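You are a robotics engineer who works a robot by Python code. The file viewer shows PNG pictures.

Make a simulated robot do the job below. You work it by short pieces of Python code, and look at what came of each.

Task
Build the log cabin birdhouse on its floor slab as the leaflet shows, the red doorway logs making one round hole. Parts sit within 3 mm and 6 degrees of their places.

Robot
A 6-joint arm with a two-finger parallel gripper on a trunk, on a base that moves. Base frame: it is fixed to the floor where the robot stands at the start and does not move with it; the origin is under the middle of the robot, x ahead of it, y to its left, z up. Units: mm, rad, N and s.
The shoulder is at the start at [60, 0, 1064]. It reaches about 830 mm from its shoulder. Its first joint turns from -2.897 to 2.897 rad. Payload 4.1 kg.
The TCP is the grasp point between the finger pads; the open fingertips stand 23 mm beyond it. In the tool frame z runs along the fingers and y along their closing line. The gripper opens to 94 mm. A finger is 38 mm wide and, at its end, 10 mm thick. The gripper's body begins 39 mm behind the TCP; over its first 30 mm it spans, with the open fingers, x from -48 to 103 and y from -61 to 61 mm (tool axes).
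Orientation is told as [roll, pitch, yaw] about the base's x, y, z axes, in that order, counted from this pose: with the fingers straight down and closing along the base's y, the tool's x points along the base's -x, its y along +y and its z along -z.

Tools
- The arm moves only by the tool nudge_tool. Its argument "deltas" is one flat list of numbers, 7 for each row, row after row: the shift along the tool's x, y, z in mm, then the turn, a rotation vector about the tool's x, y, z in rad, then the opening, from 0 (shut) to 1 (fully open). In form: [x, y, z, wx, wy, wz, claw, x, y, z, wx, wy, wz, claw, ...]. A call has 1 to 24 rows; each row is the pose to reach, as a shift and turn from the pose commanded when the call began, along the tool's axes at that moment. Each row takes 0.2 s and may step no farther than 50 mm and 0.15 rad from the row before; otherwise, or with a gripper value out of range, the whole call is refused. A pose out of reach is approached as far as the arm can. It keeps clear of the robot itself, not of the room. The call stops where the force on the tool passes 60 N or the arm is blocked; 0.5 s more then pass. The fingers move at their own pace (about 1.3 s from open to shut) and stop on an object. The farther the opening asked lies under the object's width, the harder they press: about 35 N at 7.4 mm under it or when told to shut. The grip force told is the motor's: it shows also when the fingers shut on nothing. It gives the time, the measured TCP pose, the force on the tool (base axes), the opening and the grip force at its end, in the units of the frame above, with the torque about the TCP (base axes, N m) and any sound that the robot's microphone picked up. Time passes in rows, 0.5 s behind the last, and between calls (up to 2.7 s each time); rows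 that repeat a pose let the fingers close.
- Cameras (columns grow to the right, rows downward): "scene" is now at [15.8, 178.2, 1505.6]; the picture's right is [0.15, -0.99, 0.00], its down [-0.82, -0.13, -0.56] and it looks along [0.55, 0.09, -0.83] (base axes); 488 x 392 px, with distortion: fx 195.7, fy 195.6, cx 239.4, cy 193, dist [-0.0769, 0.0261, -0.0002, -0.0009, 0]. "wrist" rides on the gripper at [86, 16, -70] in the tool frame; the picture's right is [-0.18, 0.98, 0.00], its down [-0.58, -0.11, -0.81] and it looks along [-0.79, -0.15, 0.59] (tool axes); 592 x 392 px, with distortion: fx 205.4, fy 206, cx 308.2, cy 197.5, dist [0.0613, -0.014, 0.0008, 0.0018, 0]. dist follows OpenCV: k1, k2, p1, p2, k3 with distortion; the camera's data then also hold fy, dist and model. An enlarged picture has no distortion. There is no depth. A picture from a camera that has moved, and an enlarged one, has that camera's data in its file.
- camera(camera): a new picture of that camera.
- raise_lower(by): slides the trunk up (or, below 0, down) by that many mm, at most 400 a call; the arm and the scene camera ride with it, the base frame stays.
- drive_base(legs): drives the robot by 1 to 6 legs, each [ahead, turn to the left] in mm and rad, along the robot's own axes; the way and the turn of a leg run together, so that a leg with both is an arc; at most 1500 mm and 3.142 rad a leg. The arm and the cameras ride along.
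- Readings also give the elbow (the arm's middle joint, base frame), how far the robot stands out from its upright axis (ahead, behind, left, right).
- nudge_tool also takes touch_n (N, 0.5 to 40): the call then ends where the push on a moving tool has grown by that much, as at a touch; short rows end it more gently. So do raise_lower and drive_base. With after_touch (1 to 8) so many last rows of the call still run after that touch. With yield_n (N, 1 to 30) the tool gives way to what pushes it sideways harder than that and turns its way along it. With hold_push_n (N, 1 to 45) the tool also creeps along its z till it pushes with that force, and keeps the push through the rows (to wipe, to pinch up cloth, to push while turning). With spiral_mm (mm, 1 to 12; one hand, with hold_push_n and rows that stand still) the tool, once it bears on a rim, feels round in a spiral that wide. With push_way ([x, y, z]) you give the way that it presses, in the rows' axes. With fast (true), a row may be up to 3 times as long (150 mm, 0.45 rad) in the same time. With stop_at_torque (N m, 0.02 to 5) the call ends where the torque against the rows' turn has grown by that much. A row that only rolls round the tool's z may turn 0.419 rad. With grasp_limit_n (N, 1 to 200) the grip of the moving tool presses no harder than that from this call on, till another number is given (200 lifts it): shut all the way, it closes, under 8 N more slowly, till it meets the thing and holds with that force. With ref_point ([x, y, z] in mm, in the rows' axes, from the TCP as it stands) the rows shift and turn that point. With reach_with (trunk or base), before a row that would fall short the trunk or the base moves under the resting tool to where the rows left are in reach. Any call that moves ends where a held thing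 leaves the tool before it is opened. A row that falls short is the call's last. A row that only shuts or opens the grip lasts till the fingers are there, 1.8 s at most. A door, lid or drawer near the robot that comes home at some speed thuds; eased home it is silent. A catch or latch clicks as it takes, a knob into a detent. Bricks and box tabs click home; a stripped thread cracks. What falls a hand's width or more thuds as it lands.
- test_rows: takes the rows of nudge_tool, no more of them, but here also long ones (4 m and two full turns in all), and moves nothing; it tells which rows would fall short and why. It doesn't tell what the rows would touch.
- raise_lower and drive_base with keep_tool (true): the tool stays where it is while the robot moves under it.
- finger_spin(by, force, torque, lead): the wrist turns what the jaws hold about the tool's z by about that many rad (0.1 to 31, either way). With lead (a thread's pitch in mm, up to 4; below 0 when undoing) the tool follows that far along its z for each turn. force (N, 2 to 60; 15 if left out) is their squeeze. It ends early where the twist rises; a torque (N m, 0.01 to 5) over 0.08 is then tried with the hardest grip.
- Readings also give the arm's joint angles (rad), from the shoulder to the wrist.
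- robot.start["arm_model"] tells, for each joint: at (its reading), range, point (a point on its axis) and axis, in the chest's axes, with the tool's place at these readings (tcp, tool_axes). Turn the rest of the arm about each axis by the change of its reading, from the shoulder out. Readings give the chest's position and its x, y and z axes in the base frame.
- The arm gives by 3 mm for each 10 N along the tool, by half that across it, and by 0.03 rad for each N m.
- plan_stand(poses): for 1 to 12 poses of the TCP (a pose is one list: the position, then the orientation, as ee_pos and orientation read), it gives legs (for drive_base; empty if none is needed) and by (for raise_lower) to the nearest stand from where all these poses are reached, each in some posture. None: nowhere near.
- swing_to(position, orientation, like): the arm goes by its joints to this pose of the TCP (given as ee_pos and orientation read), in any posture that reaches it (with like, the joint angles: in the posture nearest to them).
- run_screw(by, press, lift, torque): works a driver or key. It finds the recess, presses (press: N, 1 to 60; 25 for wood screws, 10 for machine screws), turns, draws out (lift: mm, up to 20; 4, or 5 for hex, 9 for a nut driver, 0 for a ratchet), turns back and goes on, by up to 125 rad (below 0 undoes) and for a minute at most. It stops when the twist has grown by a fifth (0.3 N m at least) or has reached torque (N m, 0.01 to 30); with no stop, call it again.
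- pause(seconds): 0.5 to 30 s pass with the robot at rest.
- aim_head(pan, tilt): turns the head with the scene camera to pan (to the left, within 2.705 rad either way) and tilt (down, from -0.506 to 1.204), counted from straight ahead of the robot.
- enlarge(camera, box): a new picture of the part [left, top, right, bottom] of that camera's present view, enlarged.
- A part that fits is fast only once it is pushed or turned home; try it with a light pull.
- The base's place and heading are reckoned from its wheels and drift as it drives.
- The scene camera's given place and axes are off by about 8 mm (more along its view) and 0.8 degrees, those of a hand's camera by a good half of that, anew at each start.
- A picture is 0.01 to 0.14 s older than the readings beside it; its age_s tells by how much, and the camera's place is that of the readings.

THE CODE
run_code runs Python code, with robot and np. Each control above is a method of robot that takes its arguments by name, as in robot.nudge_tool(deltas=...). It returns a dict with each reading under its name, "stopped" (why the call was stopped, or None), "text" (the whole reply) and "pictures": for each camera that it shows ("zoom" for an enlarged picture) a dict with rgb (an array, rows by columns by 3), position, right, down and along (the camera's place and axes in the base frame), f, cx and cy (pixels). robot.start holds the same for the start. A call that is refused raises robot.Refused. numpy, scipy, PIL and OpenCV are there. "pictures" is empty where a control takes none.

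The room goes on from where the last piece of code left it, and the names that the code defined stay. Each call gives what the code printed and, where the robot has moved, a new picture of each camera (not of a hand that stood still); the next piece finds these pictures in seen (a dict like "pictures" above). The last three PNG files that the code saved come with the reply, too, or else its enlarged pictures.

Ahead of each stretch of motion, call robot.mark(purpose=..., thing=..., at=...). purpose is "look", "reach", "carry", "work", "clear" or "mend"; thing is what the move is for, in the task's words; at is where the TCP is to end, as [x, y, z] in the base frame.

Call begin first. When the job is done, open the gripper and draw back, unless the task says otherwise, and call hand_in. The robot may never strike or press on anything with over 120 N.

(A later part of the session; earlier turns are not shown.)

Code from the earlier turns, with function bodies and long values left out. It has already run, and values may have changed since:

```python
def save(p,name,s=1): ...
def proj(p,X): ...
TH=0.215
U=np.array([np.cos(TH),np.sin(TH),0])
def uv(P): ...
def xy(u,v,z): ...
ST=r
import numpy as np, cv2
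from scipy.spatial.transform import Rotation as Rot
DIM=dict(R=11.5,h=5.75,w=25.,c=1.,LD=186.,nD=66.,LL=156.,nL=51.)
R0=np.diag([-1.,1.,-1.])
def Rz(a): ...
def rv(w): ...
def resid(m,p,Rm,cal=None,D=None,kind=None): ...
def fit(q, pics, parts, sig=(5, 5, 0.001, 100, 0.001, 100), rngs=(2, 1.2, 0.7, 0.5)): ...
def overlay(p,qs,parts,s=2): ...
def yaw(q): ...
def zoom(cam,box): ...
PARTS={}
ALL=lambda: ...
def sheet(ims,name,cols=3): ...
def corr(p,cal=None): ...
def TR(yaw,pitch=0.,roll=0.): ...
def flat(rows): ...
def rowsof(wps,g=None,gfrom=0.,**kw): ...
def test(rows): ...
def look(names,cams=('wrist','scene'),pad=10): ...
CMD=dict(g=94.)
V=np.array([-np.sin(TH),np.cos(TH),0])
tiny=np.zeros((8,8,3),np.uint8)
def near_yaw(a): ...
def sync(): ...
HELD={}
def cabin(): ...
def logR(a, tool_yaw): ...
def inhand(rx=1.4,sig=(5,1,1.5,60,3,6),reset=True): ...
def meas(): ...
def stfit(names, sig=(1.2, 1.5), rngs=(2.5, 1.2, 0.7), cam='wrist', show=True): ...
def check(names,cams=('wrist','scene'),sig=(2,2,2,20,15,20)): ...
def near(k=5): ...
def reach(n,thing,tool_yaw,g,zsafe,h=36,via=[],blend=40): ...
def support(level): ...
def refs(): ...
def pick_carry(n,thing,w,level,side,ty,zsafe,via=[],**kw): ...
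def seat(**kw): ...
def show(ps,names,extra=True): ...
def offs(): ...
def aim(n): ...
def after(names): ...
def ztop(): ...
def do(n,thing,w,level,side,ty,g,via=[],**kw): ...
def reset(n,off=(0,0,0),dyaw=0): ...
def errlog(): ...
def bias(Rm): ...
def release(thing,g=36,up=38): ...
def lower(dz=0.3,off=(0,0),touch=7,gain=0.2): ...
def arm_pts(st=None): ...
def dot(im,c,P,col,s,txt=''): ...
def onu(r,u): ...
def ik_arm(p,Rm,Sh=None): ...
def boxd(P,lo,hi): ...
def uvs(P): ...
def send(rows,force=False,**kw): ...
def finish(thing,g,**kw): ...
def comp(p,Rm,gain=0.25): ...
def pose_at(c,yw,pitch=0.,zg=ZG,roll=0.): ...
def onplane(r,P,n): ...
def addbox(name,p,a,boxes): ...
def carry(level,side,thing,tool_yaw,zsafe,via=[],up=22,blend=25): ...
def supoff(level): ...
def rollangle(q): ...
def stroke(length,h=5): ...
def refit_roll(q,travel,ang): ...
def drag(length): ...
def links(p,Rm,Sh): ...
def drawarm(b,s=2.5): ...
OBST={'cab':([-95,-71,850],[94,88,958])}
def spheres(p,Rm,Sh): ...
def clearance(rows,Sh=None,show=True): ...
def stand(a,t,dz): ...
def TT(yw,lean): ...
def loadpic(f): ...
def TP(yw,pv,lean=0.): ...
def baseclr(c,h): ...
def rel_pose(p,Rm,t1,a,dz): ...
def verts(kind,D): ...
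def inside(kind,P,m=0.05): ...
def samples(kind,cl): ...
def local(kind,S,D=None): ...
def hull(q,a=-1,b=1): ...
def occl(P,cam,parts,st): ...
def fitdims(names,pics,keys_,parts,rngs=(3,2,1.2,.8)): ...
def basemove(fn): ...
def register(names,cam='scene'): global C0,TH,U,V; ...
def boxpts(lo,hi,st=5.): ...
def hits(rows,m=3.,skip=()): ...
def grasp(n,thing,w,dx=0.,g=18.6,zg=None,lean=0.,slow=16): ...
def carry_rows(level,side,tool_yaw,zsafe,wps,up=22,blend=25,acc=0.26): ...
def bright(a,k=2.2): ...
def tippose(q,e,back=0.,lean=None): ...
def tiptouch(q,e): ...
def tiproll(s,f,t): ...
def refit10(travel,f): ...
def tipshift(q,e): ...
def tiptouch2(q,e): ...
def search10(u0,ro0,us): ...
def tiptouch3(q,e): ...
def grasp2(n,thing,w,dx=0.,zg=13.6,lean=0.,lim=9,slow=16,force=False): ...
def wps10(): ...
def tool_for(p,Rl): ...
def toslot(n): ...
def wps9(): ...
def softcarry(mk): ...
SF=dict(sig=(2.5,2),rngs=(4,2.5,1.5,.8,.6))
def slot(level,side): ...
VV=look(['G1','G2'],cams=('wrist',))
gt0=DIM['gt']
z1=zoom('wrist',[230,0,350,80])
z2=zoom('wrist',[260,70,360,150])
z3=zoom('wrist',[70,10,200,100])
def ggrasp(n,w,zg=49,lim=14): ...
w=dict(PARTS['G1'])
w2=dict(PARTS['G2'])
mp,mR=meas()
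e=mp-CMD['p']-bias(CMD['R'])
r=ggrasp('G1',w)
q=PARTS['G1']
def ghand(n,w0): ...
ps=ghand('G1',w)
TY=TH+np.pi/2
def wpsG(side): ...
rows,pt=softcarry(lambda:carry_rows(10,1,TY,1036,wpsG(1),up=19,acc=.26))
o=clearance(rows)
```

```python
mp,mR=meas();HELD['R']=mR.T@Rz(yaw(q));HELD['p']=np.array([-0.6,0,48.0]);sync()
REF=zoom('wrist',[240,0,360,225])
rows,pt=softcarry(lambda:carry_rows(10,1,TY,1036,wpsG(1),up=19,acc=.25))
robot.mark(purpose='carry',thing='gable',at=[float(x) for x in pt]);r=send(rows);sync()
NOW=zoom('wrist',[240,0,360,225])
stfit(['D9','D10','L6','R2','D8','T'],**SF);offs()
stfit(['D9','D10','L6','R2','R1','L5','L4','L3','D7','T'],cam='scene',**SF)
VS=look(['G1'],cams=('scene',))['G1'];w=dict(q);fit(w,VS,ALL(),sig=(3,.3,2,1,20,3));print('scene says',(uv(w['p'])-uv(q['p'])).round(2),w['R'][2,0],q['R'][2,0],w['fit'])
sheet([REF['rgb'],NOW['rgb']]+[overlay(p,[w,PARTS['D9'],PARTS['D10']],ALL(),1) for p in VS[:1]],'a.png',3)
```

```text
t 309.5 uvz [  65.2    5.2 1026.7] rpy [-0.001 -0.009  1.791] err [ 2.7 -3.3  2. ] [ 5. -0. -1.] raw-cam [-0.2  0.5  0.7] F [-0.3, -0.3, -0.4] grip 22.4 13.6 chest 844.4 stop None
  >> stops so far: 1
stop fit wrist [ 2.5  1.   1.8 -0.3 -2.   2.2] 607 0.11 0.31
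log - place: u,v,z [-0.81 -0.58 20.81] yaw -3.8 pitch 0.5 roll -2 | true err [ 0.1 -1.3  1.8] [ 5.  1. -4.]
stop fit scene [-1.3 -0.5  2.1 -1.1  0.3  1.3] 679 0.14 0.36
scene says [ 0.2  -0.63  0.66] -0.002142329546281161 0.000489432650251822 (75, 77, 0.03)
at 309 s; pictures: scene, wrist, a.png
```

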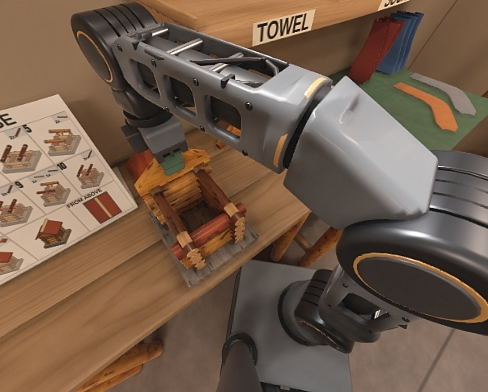

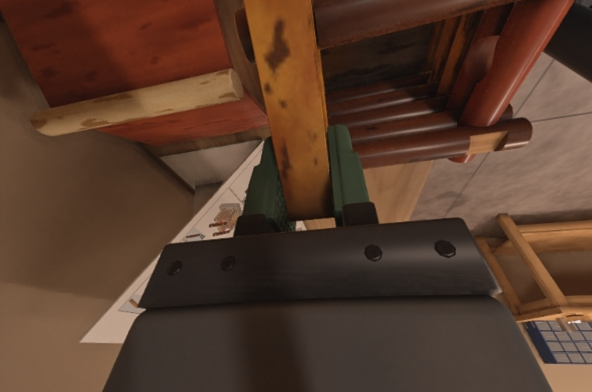

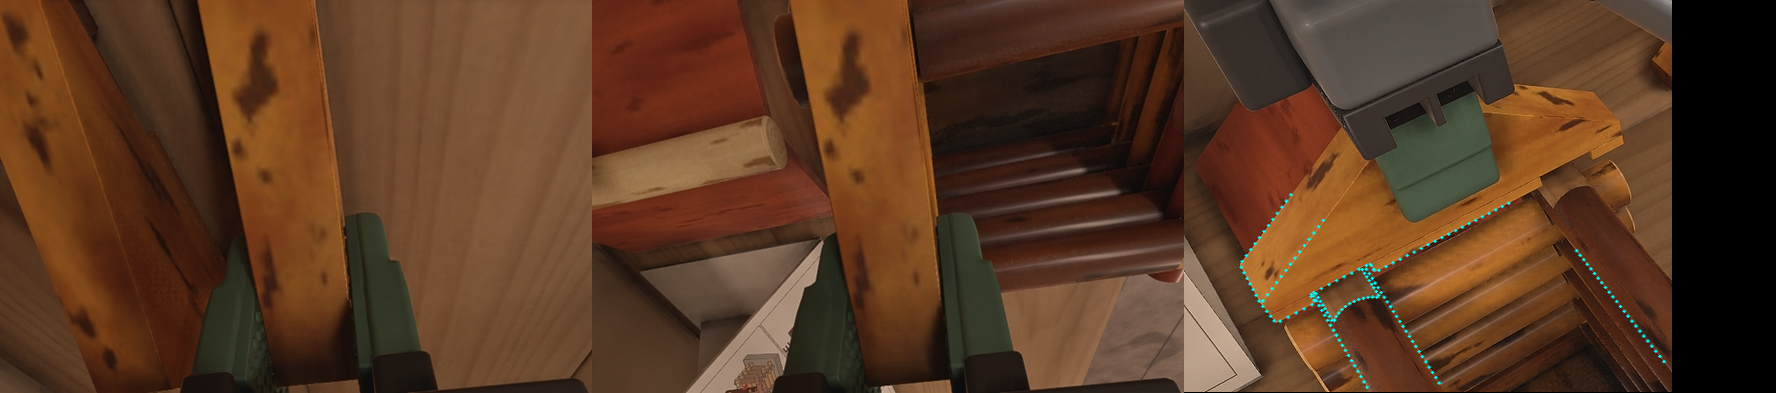

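```python
HELD['p']=np.array([-0.1,0,47.8]);sync()
VV=check(['D9','D10'],cams=('wrist','scene'),sig=(.8,.5,.2,5,2,4))
def notch(side):
    o=[]
    for n in('D9','D10'):
        qq=PARTS[n];ax=qq['R'][:,0]*np.sign(qq['R'][:,0]@U);o.append(qq['p']+side*65*ax)
    c=(o[0]+o[1])/2;d=o[1]-o[0];return c,np.arctan2(d[1],d[0])
c_,an=notch(1);print('notch centre - slot',(uv(c_)-uv(slot(10,1)[0])).round(2),'yaw',round(1000*(an-slot(10,1)[1]),1))
def glower(h,side,gain=(.5,.5,.3),off=(0,0),touch=5,dyaw=0.):
    c,an=notch(side);p=c.copy();p[2]=slot(10,side)[0][2]+h;p=p+off[0]*U+off[1]*V
    Rl=logR(an+dyaw,HELD['slot'][2]);Rm=Rl@HELD['R'].T;pt=p-Rm@HELD['p']
    mp,mR=meas();e=mp-CMD['p']-bias(CMD['R']);ea=Rot.from_matrix(mR@CMD['R'].T).as_rotvec()
    pc=pt-bias(Rm)-(gain[0]*(e@U)*U+gain[1]*(e@V)*V+[0,0,gain[2]*e[2]]);Rc=rv(-.6*ea)@Rm
    H=CMD['p'][2]-pc[2];zs=[z for z in(11,8,5.5,3.3,1.4,0) if z<H-1]
    rows=[(pc+[0,0,z],Rc,CMD['g']) for z in zs]
    print('shift',(uv(pc)-uv(CMD['p'])).round(2));return send(rows,touch_n=touch)
def goffs(side):
    sync();q=PARTS[HELD['n']];c,an=notch(side);d=uv(q['p'])-uv(c);d[2]=q['p'][2]-slot(10,side)[0][2];da=(yaw(q)-an+np.pi/2)%np.pi-np.pi/2
    print('gable - notch',d.round(2),'yaw',round(1000*da,1),'pitch',round(1000*q['R'][2,0],1),'roll',round(1000*q['R'][2,1],1));errlog();return d,da
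r=glower(8.5,1);stfit(['D9','D10','L6','R2','D8','T'],**SF);goffs(1)
stfit(['D9','D10','L6','R2','R1','L5','L4','L3','D7','T'],cam='scene',**SF)
VS=look(['G1'],cams=('scene',))['G1'];w=dict(q);fit(w,VS,ALL(),sig=(3,2,.3,1,20,3));print('scene says',(uv(w['p'])-uv(q['p'])).round(2),w['fit'])
sheet([zoom('wrist',[220,0,370,100])['rgb']]+[overlay(p,[w,PARTS['D9'],PARTS['D10']],ALL(),1) for p in VS[:1]],'a.png',3)
```

```text
D9 (9, -1) off [ 0.2  0.4 -0.1] yaw 1 pitch -3 roll -3 (174, 178, 0.06)
D10 (9, 1) off [ 0.7 -0.2  0.2] yaw 4 pitch -6 roll -3 (333, 344, 0.08)
notch centre - slot [ 0.47  0.26 -0.35] yaw -4.8
shift [  0.95   0.96 -11.24]
t 310.8 uvz [  66.2    5.3 1015.1] rpy [ 0.   -0.01  1.79] err [ 2.9 -4.2  1.7] [ 4. -1.  0.] raw-cam [-1.   0.8 -1.2] F [-0.9, 0.6, 0.3] grip 22.4 13.6 chest 844.4 stop None
  >> stops so far: 1
stop fit wrist [ 3.1  0.9  2.1  0.5 -1.3  0.3] 599 0.12 0.29
gable - notch [-1.   -1.04  9.12] yaw 1.4 pitch 0.6 roll -1.7
true err [-0.6 -2.   1.2] [ 4. -1. -1.]
stop fit scene [-1.3 -0.3  2.1 -0.8  0.3  1.3] 593 0.13 0.37
scene says [ 0.66  0.06 -0.12] (73, 76, 0.04)
at 311 s; pictures: scene, wrist, a.png
```

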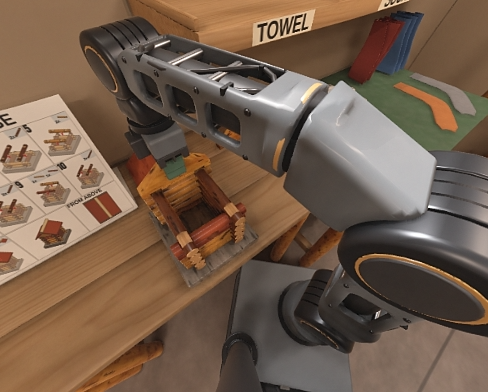

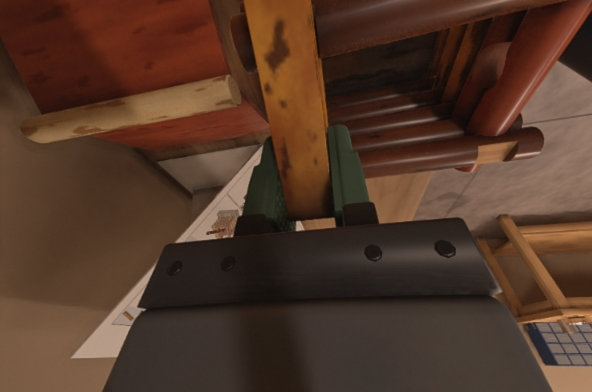

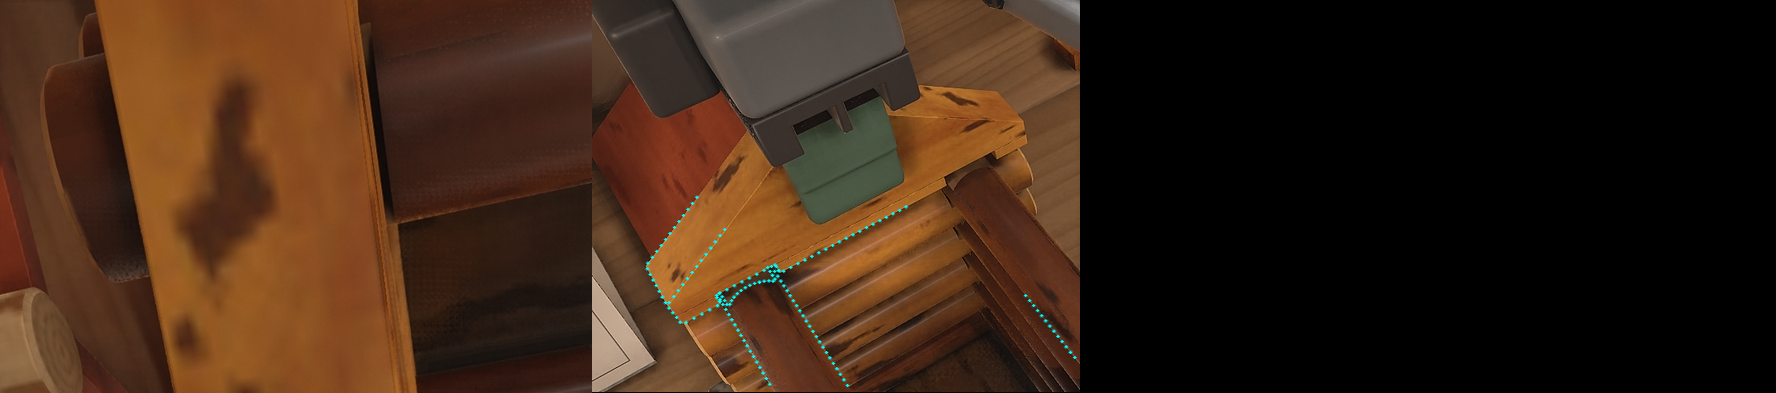

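```python
z=zoom('wrist',[285,0,375,60]);zz=dict(z,rgb=bright(z['rgb'],1.8))
print({k:v for k,v in z.items() if k in('f','cx','cy')},z['rgb'].shape)
c=corr(z)
def ptsdraw(p,P,col,s=2,im=None):
    im=cv2.resize(p['rgb'],None,fx=s,fy=s,interpolation=cv2.INTER_CUBIC) if im is None else im
    qq,_=proj(corr(p),P)
    for x,y in qq: cv2.circle(im,(int(round((x+.5)*s-.5)),int(round((y+.5)*s-.5))),1,col,-1)
    return im
d9=PARTS['D9'];sg=np.sign(d9['R'][:,0]@U);th=np.radians(np.linspace(-60,60,25))
arc=np.array([[sg*(65-12.216),11.66*np.sin(t),11.66*np.cos(t)] for t in th])@d9['R'].T+d9['p']
g=PARTS['G1'];sy=np.sign(g['R'][:,1]@(-U));sx=np.sign(g['R'][:,0]@(-V))
im=ptsdraw(zz,arc,(0,255,255))
for th_,col in((11.15,(0,255,0)),(11.65,(255,255,255))):
    e1=np.array([[sx*x,sy*th_,5.8] for x in np.linspace(38,62,13)]+[[sx*x,sy*th_,0] for x in np.linspace(10,38,15)]+[[sx*x,sy*th_,68.37-x*.705] for x in np.linspace(20,60,21)])@g['R'].T+g['p']
    im=ptsdraw(zz,e1,col,im=im)
save(im,'a.png');save(zz,'b.png',2)
```

```text
{'f': 1388.3, 'cx': 154.1, 'cy': 1287.2} (393, 592, 3)
at 311 s; pictures: a.png, b.png
```

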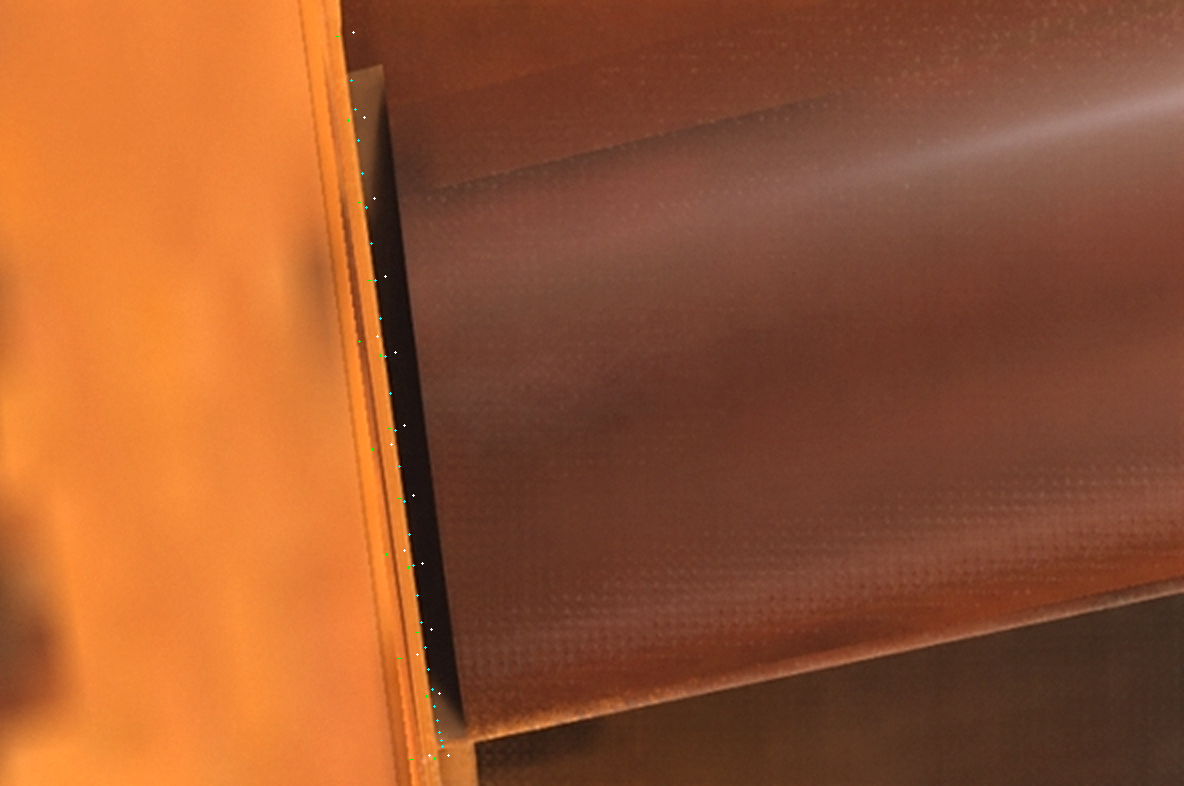

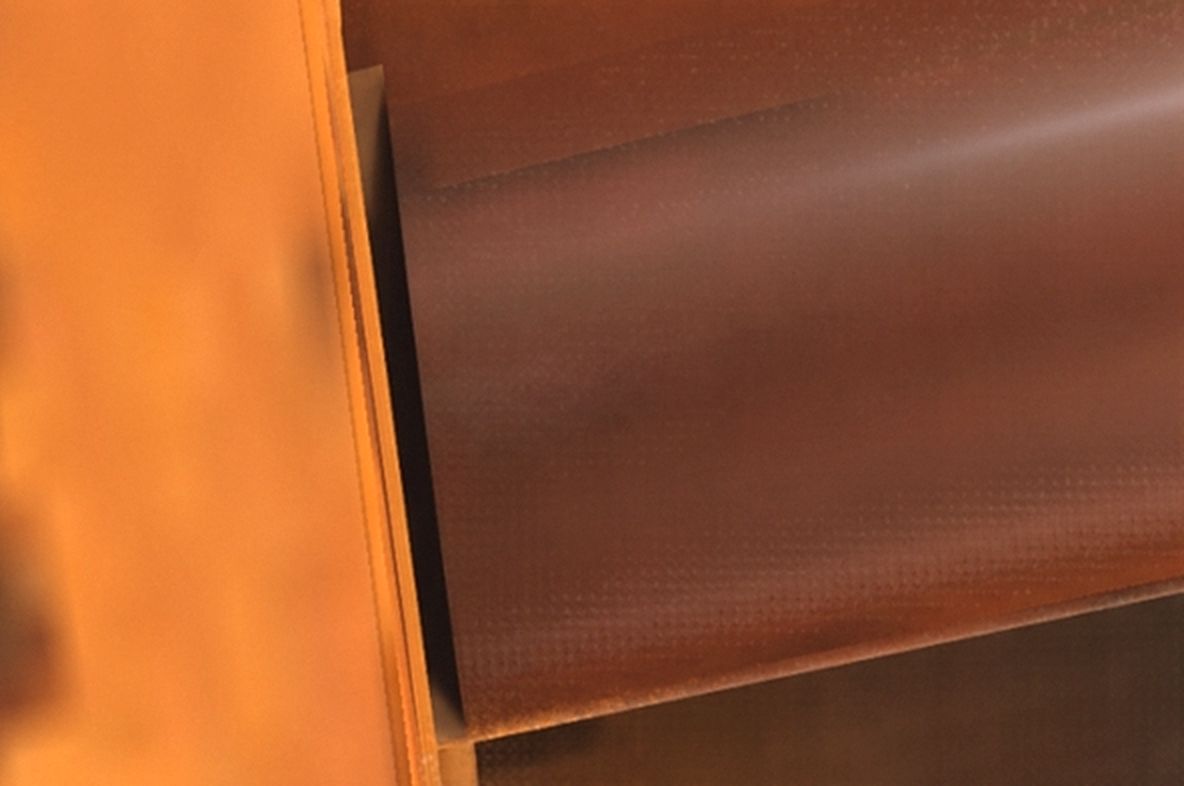

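```python
def gdown(du,dv,H,touch=5):
    p0=CMD['p'].copy();s=du*U+dv*V;zs=[1.2,2.8,4.4,6,7.4,8.6,9.6,10.6,11.6,12.6];zs=[z for z in zs if z<H-.5]+[H]
    return send([(p0+s*min(1,(i+1)/1.5)-[0,0,z],CMD['R'],CMD['g']) for i,z in enumerate(zs)],touch_n=touch)
r=gdown(-.1,1.1,9.2);print(r['contact_force'],r['stopped'])
stfit(['D9','D10','L6','R2','D8','T'],**SF);goffs(1)
stfit(['D9','D10','L6','R2','R1','L5','L4','L3','D7','T'],cam='scene',**SF)
VS=look(['G1'],cams=('scene',))['G1'];w=dict(q);fit(w,VS,ALL(),sig=(3,.3,3,1,20,3));print('scene says',(uv(w['p'])-uv(q['p'])).round(2),w['fit'])
sheet([bright(zoom('wrist',[220,0,370,100])['rgb'],1.5),zoom('wrist',[240,0,360,225])['rgb'],VS[0]['rgb']],'a.png',3)
```

```text
t 312.4 uvz [  64.4    7.3 1005.6] rpy [-0.001 -0.008  1.79 ] err [ 1.1 -3.7  1.4] [ 2. -2.  1.] raw-cam [0.1 0.7 0.3] F [1.2, -0.2, -1.3] grip 22.4 13.4 chest 844.4 stop None
  >> stops so far: 1
[1.2, -0.2, -1.3] None
stop fit wrist [ 1.   0.9  1.6 -1.   0.   1.6] 594 0.11 0.32
gable - notch [-0.87  0.31  0.03] yaw 2.3 pitch 0.2 roll -1.1
true err [-0.3 -1.7  1.3] [ 3. -1. -0.]
stop fit scene [-1.1 -0.5  2.2 -1.2 -0.1  1.7] 564 0.13 0.38
scene says [0.14 0.13 0.5 ] (65, 66, 0.07)
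at 312 s; pictures: scene, wrist, a.png
```

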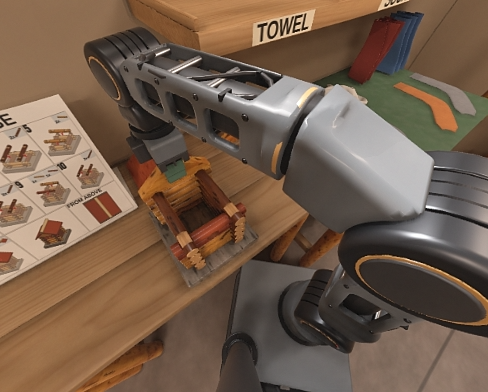

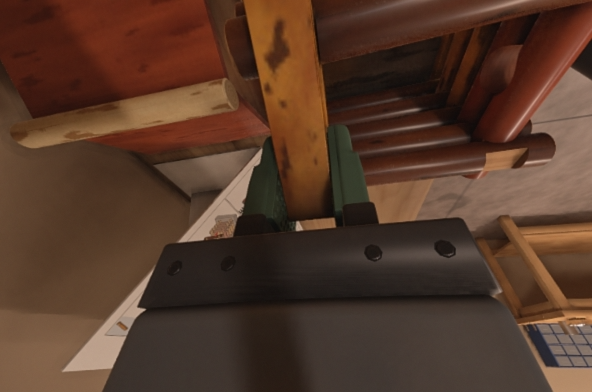

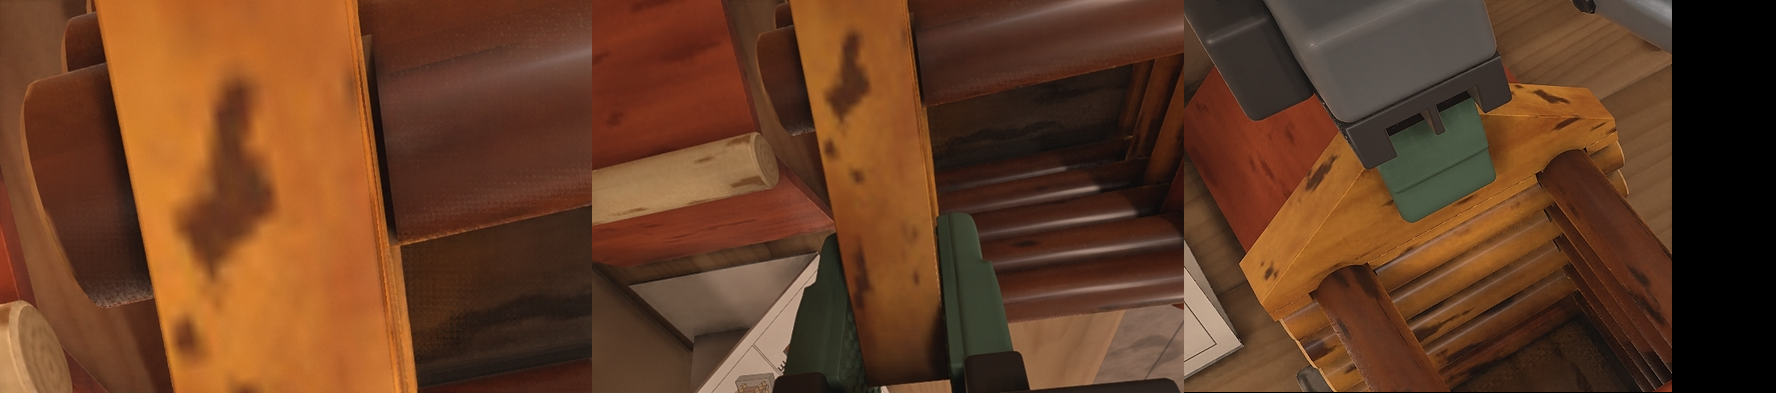

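```python
release('gable',g=35,up=55);print(uv(q['p']))
stfit(['D9','D10','L6','R2','D8','T'],**SF);errlog()
stfit(['D9','D10','L6','R2','R1','L5','L4','L3','D7','T'],cam='scene',**SF)
VV=check(['G1','D9','D10'],sig=(1.5,1.5,1.5,10,10,10))
sheet([overlay(p,[PARTS['G1']],ALL(),1) for p in VV['G1'][:3]],'a.png',3)
```

```text
clear shelf 11 wall/leaflet 250 bracket 198 cabin 126  reach 519..556
t 314.3 uvz [  66.9    6.5 1059.4] rpy [ 0.001 -0.007  1.791] err [ 3.7 -3.9  0.2] [ 1. -0.  2.] raw-cam [-0.3  0.5  1.1] F [0.2, 0.4, -0.3] grip 34.4 0.0 chest 844.4 stop None
  >> stops so far: 1
[ 63.709   9.868 957.657]
stop fit wrist [ 2.7  1.7  1.1 -1.7 -2.2  0.5] 656 0.14 0.36
true err [ 0.8 -2.1  1.1] [ 3. -1. -0.]
stop fit scene [-1.1 -0.9  1.7 -1.8  0.3  1.6] 671 0.15 0.38
G1 (10, 1) off [-1.3  0.5  1.6] yaw -13 pitch -11 roll 1 (319, 358, 0.1)
D9 (9, -1) off [-0.4  0.7 -0.2] yaw 3 pitch -16 roll 5 (183, 188, 0.09)
D10 (9, 1) off [ 0.8 -0.2  0.2] yaw 5 pitch -3 roll -6 (308, 319, 0.08)
at 314 s; pictures: scene, wrist, a.png
```

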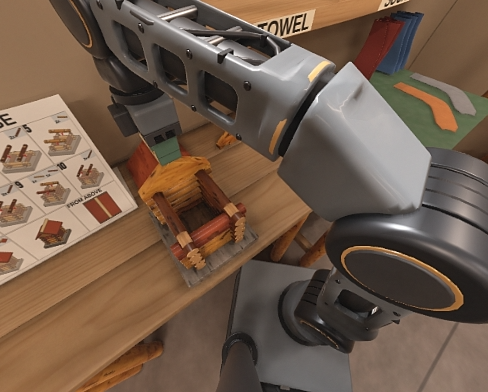

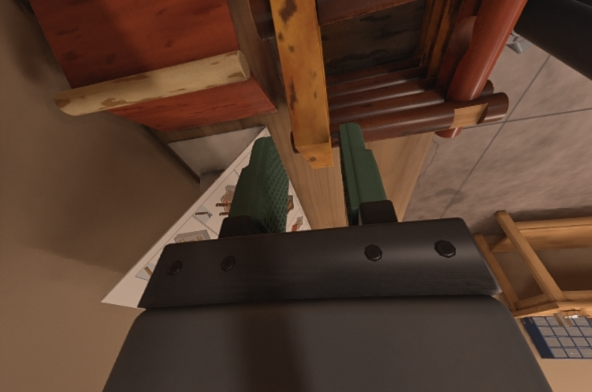

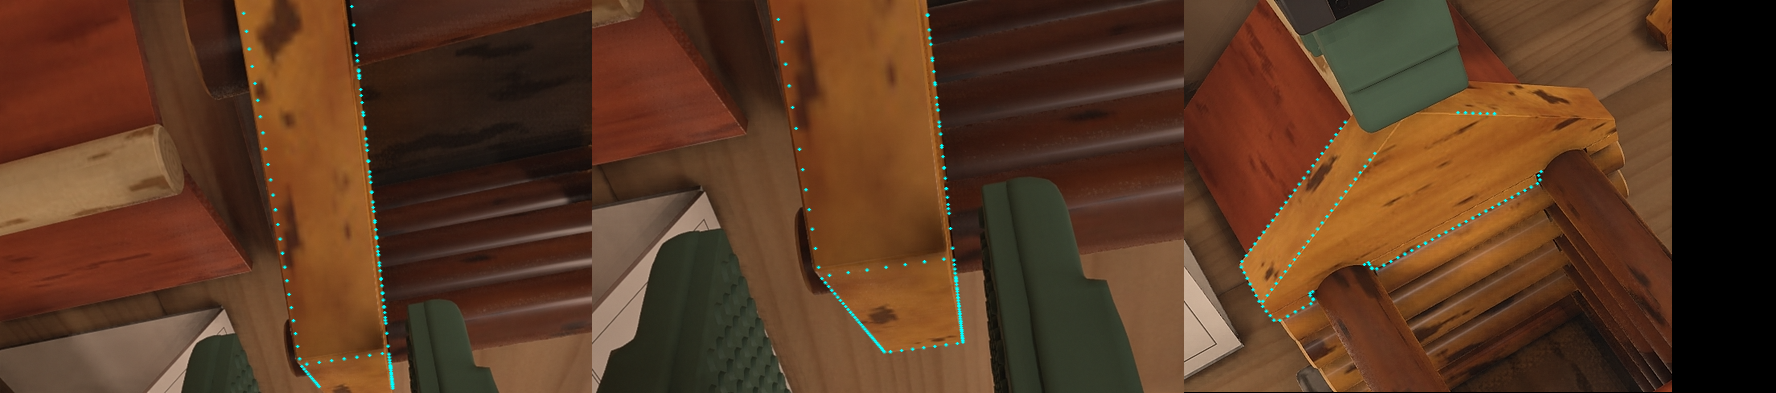

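```python
for n in('D9','G1'): toslot(n)
PARTS['D9']['p']+=.2*U+.4*V
OBST['g1a']=(np.array([52,-70,957]),np.array([77,88,985]));OBST['g1b']=(np.array([52,-50,957]),np.array([77,68,1005]));OBST['g1c']=(np.array([52,-22,957]),np.array([77,40,1027]))
q=PARTS['G2'];q.update(p=w2['p'].copy(),R=w2['R'].copy());a_=yaw(q);a_+=np.pi*np.round((TH+np.pi/2-a_)/np.pi);Rg=TR(a_);ax=np.array([np.cos(a_),np.sin(a_),0])
pg=q['p']+[0,0,49];hov=q['p']+57*ax+[0,0,78]
rows=rowsof([(xy(5,2,1056),TR(TY),25),(xy(-34,-70,1030),TR(TY),35),(xy(-25,-190,950),TR(TY),40),(xy(45,-208,903),Rg,40),(hov-bias(Rg),Rg)],g=34,acc=.33)
print(len(rows));o=clearance(rows);print(o.round(0).T[0]);print(hits(rows,6));print(test(rows[:24]))
print(np.array([uv(r_[0]) for r_ in rows]).round(0).T)
clearance([(pg,Rg,36)]);print(hits([(hov,Rg,34),(pg,Rg,34)],3),CMD['g'])
Q,rad,D=spheres(CMD['p'],CMD['R'],arm_pts()[2]);dd=boxd(Q,[62,-1500,1163],[400,-89,1225])-rad;k=dd.argmin();print(k,Q[k].round(0),rad[k],dd[k],'elbow',uv(np.array(ST['elbow'])).round(0));save(tiny,'t.png')
```

```text
15
clear shelf 16 wall/leaflet 87 bracket 66 cabin 52  reach 414..592
[16. 35. 50. 49. 56. 54. 51. 45. 39. 40. 29. 21. 20. 23. 25.]
[]
every row is in reach
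None
[[  53.   27.   -4.  -23.  -32.  -30.  -27.  -10.   23.   64.  107.  151.  190.  216.  227.]
 [   9.    5.  -15.  -51.  -89. -125. -161. -190. -202. -207. -206. -205. -204. -203. -203.]
 [1059. 1057. 1050. 1036. 1017.  993.  969.  942.  918.  904.  901.  900.  899.  898.  898.]]
clear shelf 46 wall/leaflet 82 bracket 67 cabin 55  reach 597..597
[] 35
34 [  49.  -76. 1131.] 26.0 11.119284850722352 elbow [-247.  -93. 1153.]
at 314 s; pictures: scene, wrist, t.png
```

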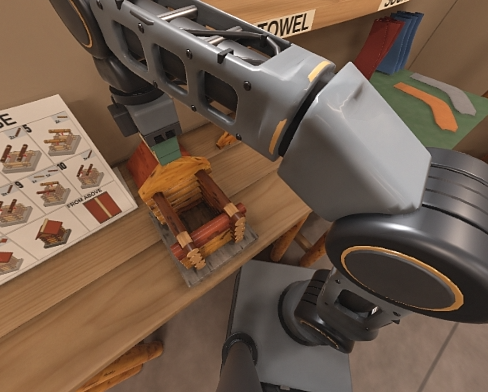

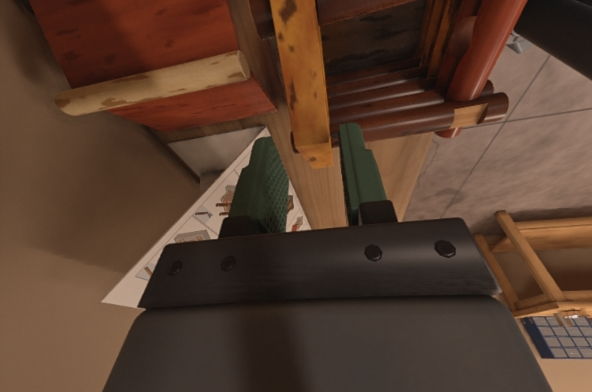

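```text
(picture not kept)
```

```python
rows=[(p_,R_,35) for p_,R_,g_ in rows]
robot.mark(purpose='reach',thing='gable',at=[float(x) for x in pg]);r=send(rows)
stfit(['G2','T'],**SF);errlog()
VV=look(['G2'],cams=('wrist',));w=dict(q);fit(w,VV['G2'],ALL(),sig=(5,5,.05,1,1,50));print(uv(w['p']).round(2),yaw(w)-TH,w['fit'])
stfit(['S1','S2','L1','L2','L3','L4','L5','R1','D1','D2','D3','D4','T'],cam='scene',**SF)
VS=check(['G1','D9','D10','R2','L6'],cams=('scene',),sig=(1.5,1.5,1.5,10,10,10))
sheet([overlay(dict(p,rgb=bright(p['rgb'],1.3)),[w],ALL(),1) for p in VV['G2'][:2]]+[overlay(VS['D9'][0],[PARTS[n] for n in('G1','D9','D10','R2')],ALL(),1)],'a.png',3)
```

```text
clear shelf 16 wall/leaflet 87 bracket 66 cabin 52  reach 414..592
t 317.8 uvz [ 230.3 -204.9  897.8] rpy [ 0.006 -0.007  1.844] err [ 3.4 -1.6 -0.2] [ 5.  7. -1.] raw-cam [-0.6 -0.5 -0.1] F [0.9, 0.1, 0.3] grip 34.4 0.1 chest 844.4 stop None
  >> stops so far: 1
stop fit wrist [ 2.1  0.2  1.2 -0.6 -0.4  0.3] 278 0.1 0.35
true err [ 1.1 -0.9 -0.8] [ 6.  7. -2.]
[ 232.33 -260.01  820.06] 1.6423724718592096 (223, 236, 0.15)
stop fit scene [-0.2 -0.4 -0.6 -0.4  0.9  0. ] 668 0.14 0.29
G1 (10, 1) off [-0.7  0.8  0.9] yaw 7 pitch 6 roll -7 (200, 204, 0.11)
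D9 (9, -1) off [-0.5  0.1  0. ] yaw 10 pitch 3 roll 3 (186, 192, 0.08)
D10 (9, 1) off [-0.7 -0.4  1.2] yaw 5 pitch -4 roll -7 (177, 189, 0.07)
R2 (8, -1) off [-0.8 -0.2  0. ] yaw -3 pitch 2 roll -4 (85, 101, 0.07)
L6 (8, 1) off [-1.9 -0.4  1.7] yaw -1 pitch 8 roll -2 (48, 51, 0.15)
at 318 s; pictures: scene, wrist, a.png
```

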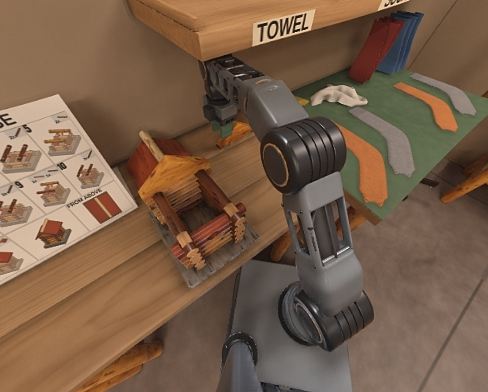

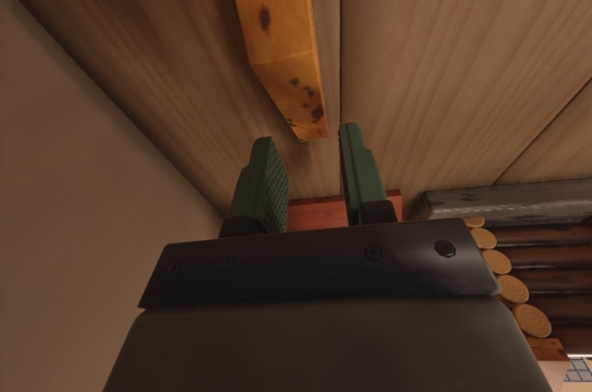

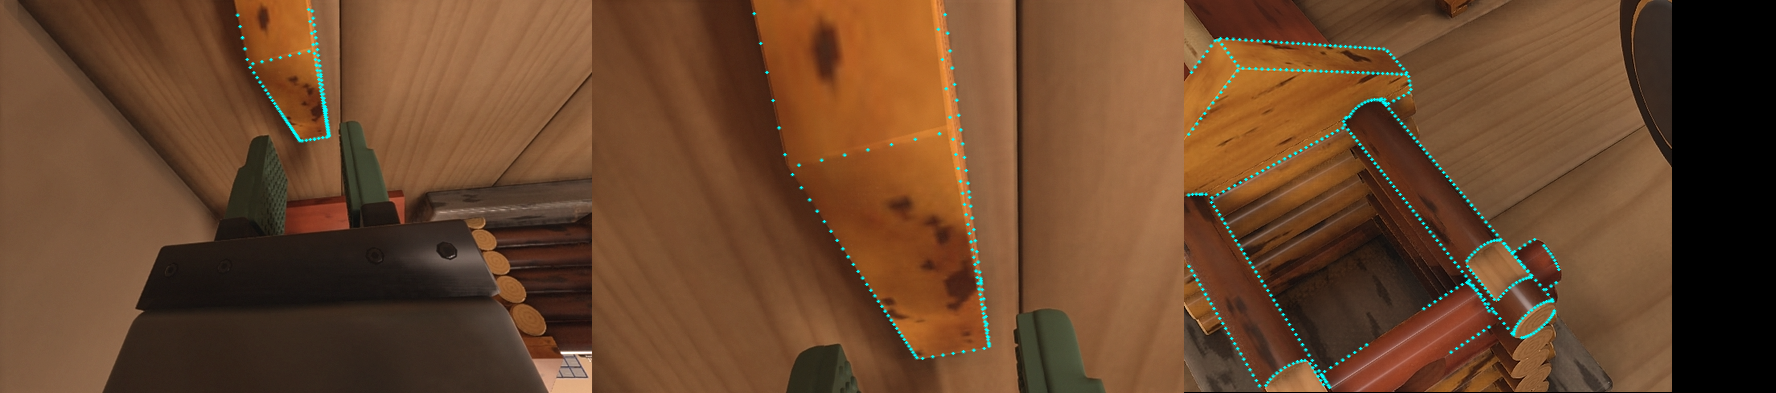

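```python
for n in('G1','D9','D10','R2','L6'): toslot(n)
VS=check(['G1','D9','D10','R2','L6'],cams=('scene',),sig=(1.5,1.5,.05,3,1,10))
mp,mR=meas();e=mp-CMD['p']-bias(CMD['R']);print(np.round([e@U,e@V,e[2]],1));CMD['p']=CMD['p']+e*[.3,.3,0]
def ggrasp(n,w,zg=49,lim=14):
    a=near_yaw(yaw(w));Rg=TR(a);p=w['p']+[0,0,zg]
    pc,Rc=comp(p,Rg);g=CMD['g']
    rows=rowsof([(pc,Rc)],vmax=16,acc=0.4)
    print(hits(rows,1.5))
    rows+=[(pc,Rc,g),(pc,Rc,0)]
    robot.mark(purpose='reach',thing='gable',at=[float(x) for x in p]);r=send(rows,grasp_limit_n=lim)
    HELD.update(n=n,flip=False,p=Rg.T@(w['p']-p),R=Rg.T@Rz(yaw(w)));sync();return r
r=ggrasp('G2',w);q=PARTS['G2'];print(r['grip_width'],r['grip_force'],r['contact_force'])
stfit(['T','D8','D6','D3','D4','D1','D2','D5','D7'],**SF);errlog()
ps=ghand('G2',w);mp,mR=meas();print('by world',mR.T@(w['p']-mp))
ps=inhand(0,sig=(2,.5,1.5,8,12,5))
REF2=zoom('wrist',[240,0,360,225]);sheet([REF['rgb'],REF2['rgb']],'a.png',2)
```

```text
G1 (10, 1) off [-0.   0.6  0. ] yaw 3 pitch 2 roll -3 (199, 203, 0.15)
D9 (9, -1) off [-0.6  0.1  0. ] yaw 10 pitch 1 roll 0 (188, 192, 0.09)
D10 (9, 1) off [-0.  -0.3  0. ] yaw 5 pitch 0 roll 0 (180, 189, 0.1)
R2 (8, -1) off [-0.8 -0.2 -0. ] yaw -4 pitch 0 roll 0 (90, 107, 0.08)
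L6 (8, 1) off [-0.5  0.9 -0. ] yaw 8 pitch 0 roll 0 (44, 47, 0.12)
[ 0.2 -0.4 -0.8]
[]
t 320.5 uvz [ 234.4 -262.7  869.9] rpy [-0.001 -0.001  1.851] err [ 3.6 -2.5  0.8] [2. 1. 4.] raw-cam [-1.3 -0.2 -0.2] F [-0.2, -0.8, -0.4] grip 22.6 13.6 chest 844.4 stop None
  >> mean force: [-0.11, -0.07, -0.07]
  >> stops so far: 1
22.6 13.6 [-0.2, -0.8, -0.4]
stop fit wrist [ 1.9  0.5  1.4  0.   0.1 -0.2] 117 0.15 0.39
true err [ 1.3 -1.5  0.4] [2. 1. 4.]
world [ 232.9 -260.6  820.1] in hand [-0.42 -0.2  49.39] [-1.  7. -0.] (95, 98, 0.08)
by world [-1.056  0.321 49.408]
in hand [ 2.07 -0.29 47.69] [14.  3.  5.] (95, 96, 0.06)
at 321 s; pictures: scene, wrist, a.png
```

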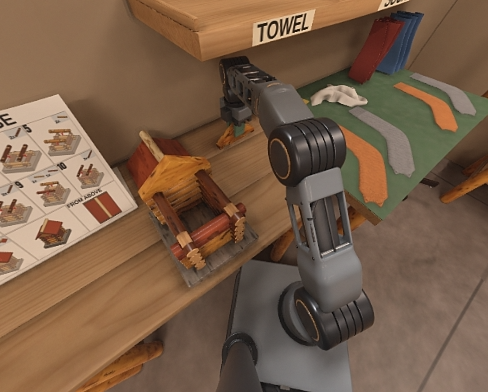

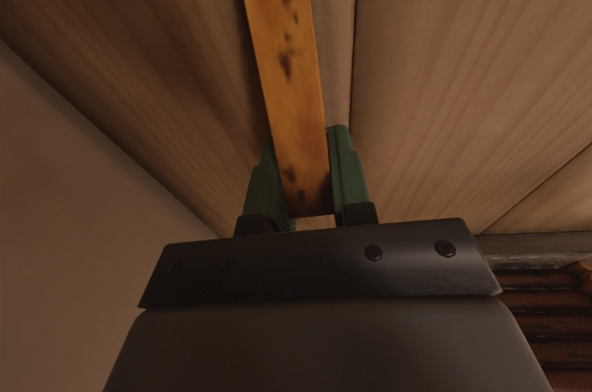

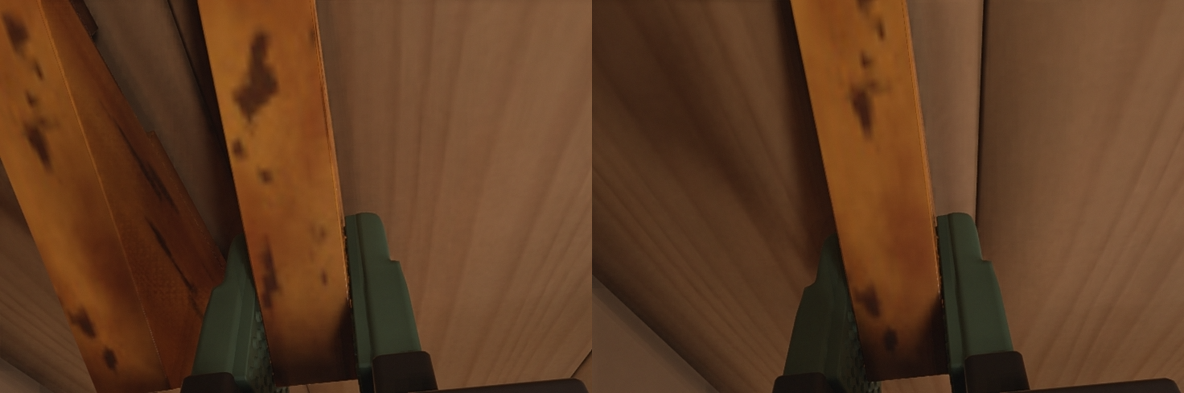

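```python
mp,mR=meas();HELD['R']=mR.T@Rz(yaw(w));Eg=Rot.from_matrix(HELD['R']@R0@(Rz(np.pi) if (HELD['R']@R0)[0,0]<0 else np.eye(3))).as_rotvec();print(Eg)
# the pads square the gable to the hand: keep only its tilt along its length
sgn=np.sign(HELD['R'][0,0]);x_=HELD['R'][:,0].copy();x_[1]=0;x_/=np.linalg.norm(x_);y_=np.array([0,np.sign(HELD['R'][1,1]),0.]);HELD['R']=np.stack([x_,y_,np.cross(x_,y_)],1)
HELD['p']=np.array([0,0,49.2]);sync()
def wpsG2():
    s=CMD['p'].copy();s[2]=887;R_=TR(TY+.016)
    return [(s,CMD['R'],10),(xy(35,-262,897),R_,45),(xy(-42,-238,965),R_,40),(xy(-64,-165,1038),R_,40)]
rows,pt=softcarry(lambda:carry_rows(10,-1,TY,1037,wpsG2(),up=17,acc=.25));print(len(rows),uv(pt).round(1))
o=clearance(rows);hh=hits(rows[5:],6);print(hh);tt=robot.test_rows(deltas=flat(rows[:24]))['text'];print(tt[:200])
if not hh and 'every row' in tt:
    robot.mark(purpose='carry',thing='gable',at=[float(x) for x in pt]);r=send(rows);sync()
    stfit(['D9','D10','R2','D8','R1','D7','G1'],**SF);goffs(-1)
    stfit(['D9','D10','R2','R1','L5','L4','L3','D7','T','S1','S2'],cam='scene',**SF)
    VS=look(['G2'],cams=('scene',))['G2'];w=dict(q);fit(w,VS,ALL(),sig=(3,2,.3,1,20,3));print('scene says',(uv(w['p'])-uv(q['p'])).round(2),w['fit'])
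    sheet([REF2['rgb'],zoom('wrist',[240,0,360,225])['rgb']]+[overlay(p,[w,PARTS['D9'],PARTS['D10']],ALL(),1) for p in VS[:1]],'a.png',3)
```

```text
[-0.001  0.001  0.005]
20 [ -65.9    7.2 1006.9]
clear shelf 28 wall/leaflet 83 bracket 48 cabin 55  reach 423..600
[]
every row is in reach
t 324.9 uvz [ -63.1    3.4 1023.6] rpy [ 0.003 -0.004  1.797] err [ 4.5 -3.4 -0.3] [3. 4. 7.] raw-cam [-2.8 -0.   0.2] F [0.5, -0.4, -0.7] grip 22.6 13.1 chest 844.4 stop None
  >> stops so far: 1
stop fit wrist [ 2.3  0.   1.3 -2.   3.2 -1.2] 487 0.14 0.35
gable - notch [ 0.47 -1.3  16.15] yaw 15.3 pitch 5.1 roll 3.9
true err [ 1.3 -2.7 -0.8] [ 5.  5. 10.]
stop fit scene [-0.  -0.   0.5 -0.1 -0.1  0.7] 230 0.12 0.31
scene says [-0.42  0.09  0.09] (46, 46, 0.12)
at 325 s; pictures: scene, wrist, a.png
```

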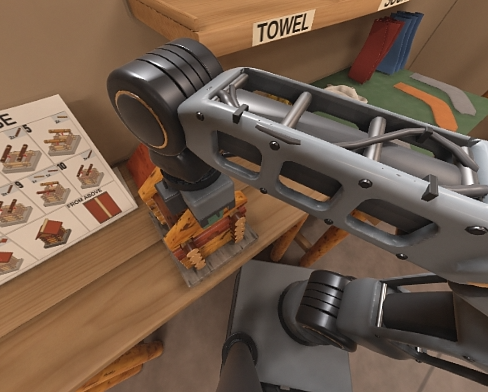

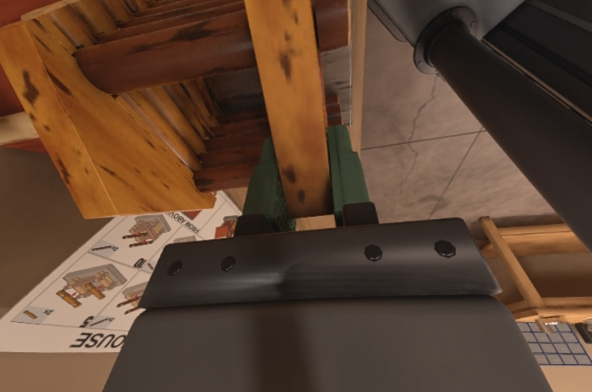

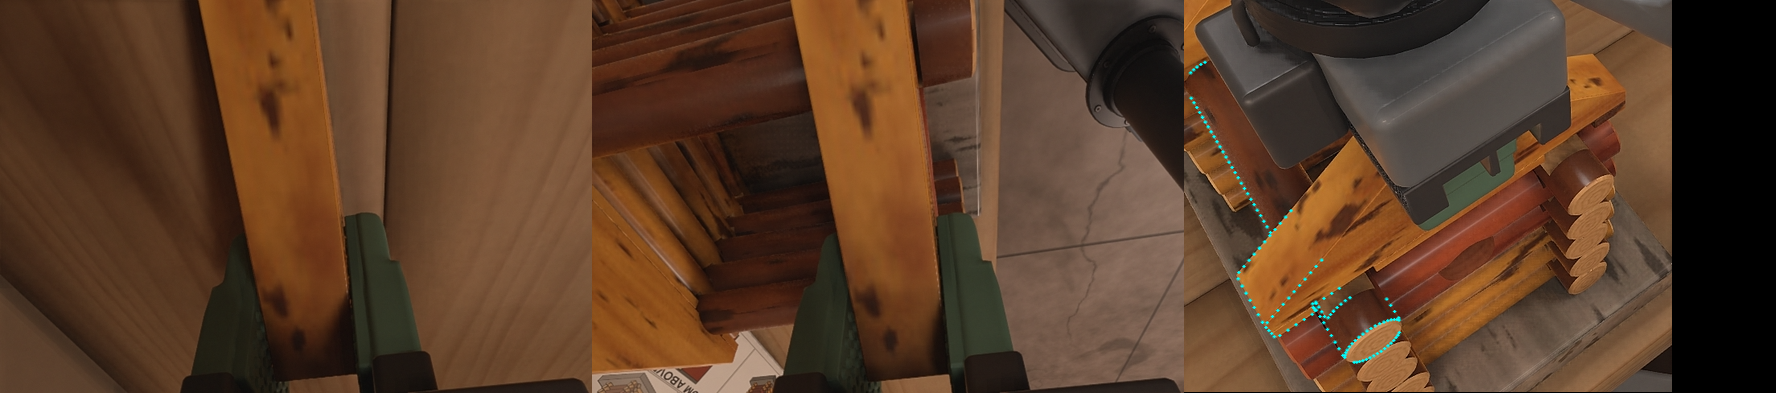

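```python
r=glower(8.5,-1,gain=(.5,.8,.3),dyaw=-.002)
stfit(['D9','D10','R2','D8','R1','D7','G1'],**SF);d,da=goffs(-1)
stfit(['D9','D10','R2','R1','L5','L4','L3','D7','T','S1','S2'],cam='scene',**SF)
VS=look(['G2'],cams=('scene',))['G2'];w=dict(q);fit(w,VS,ALL(),sig=(3,2,.3,1,20,3));print('scene says',(uv(w['p'])-uv(q['p'])).round(2),w['fit'])
z=zoom('wrist',[285,0,375,60]);save(bright(z['rgb'],1.6),'a.png',2)
z2=zoom('scene',[160,195,255,270]);save(z2,'b.png',2)
```

```text
shift [-0.49  1.11 -8.25]
t 326.0 uvz [ -67.1    4.2 1016.7] rpy [-0.003  0.003  1.781] err [ 1.1 -4.5  1.1] [-1. -1.  3.] raw-cam [-0.   0.5  0.7] F [0.6, 0.7, 0.1] grip 22.6 12.9 chest 844.4 stop None
  >> stops so far: 1
stop fit wrist [ 2.8  0.9 -2.  -1.3  0.  -0.2] 366 0.17 0.38
gable - notch [-3.69 -2.98 11.83] yaw -4.4 pitch -3.0 roll -3.8
true err [-2.8 -5.1  3.1] [ 1. -1.  4.]
stop fit scene [-0.2 -0.   0.5 -0.4  0.6  1.1] 158 0.14 0.34
scene says [1.42 1.59 0.16] (33, 42, 0.2)
at 326 s; pictures: scene, wrist, a.png, b.png
```

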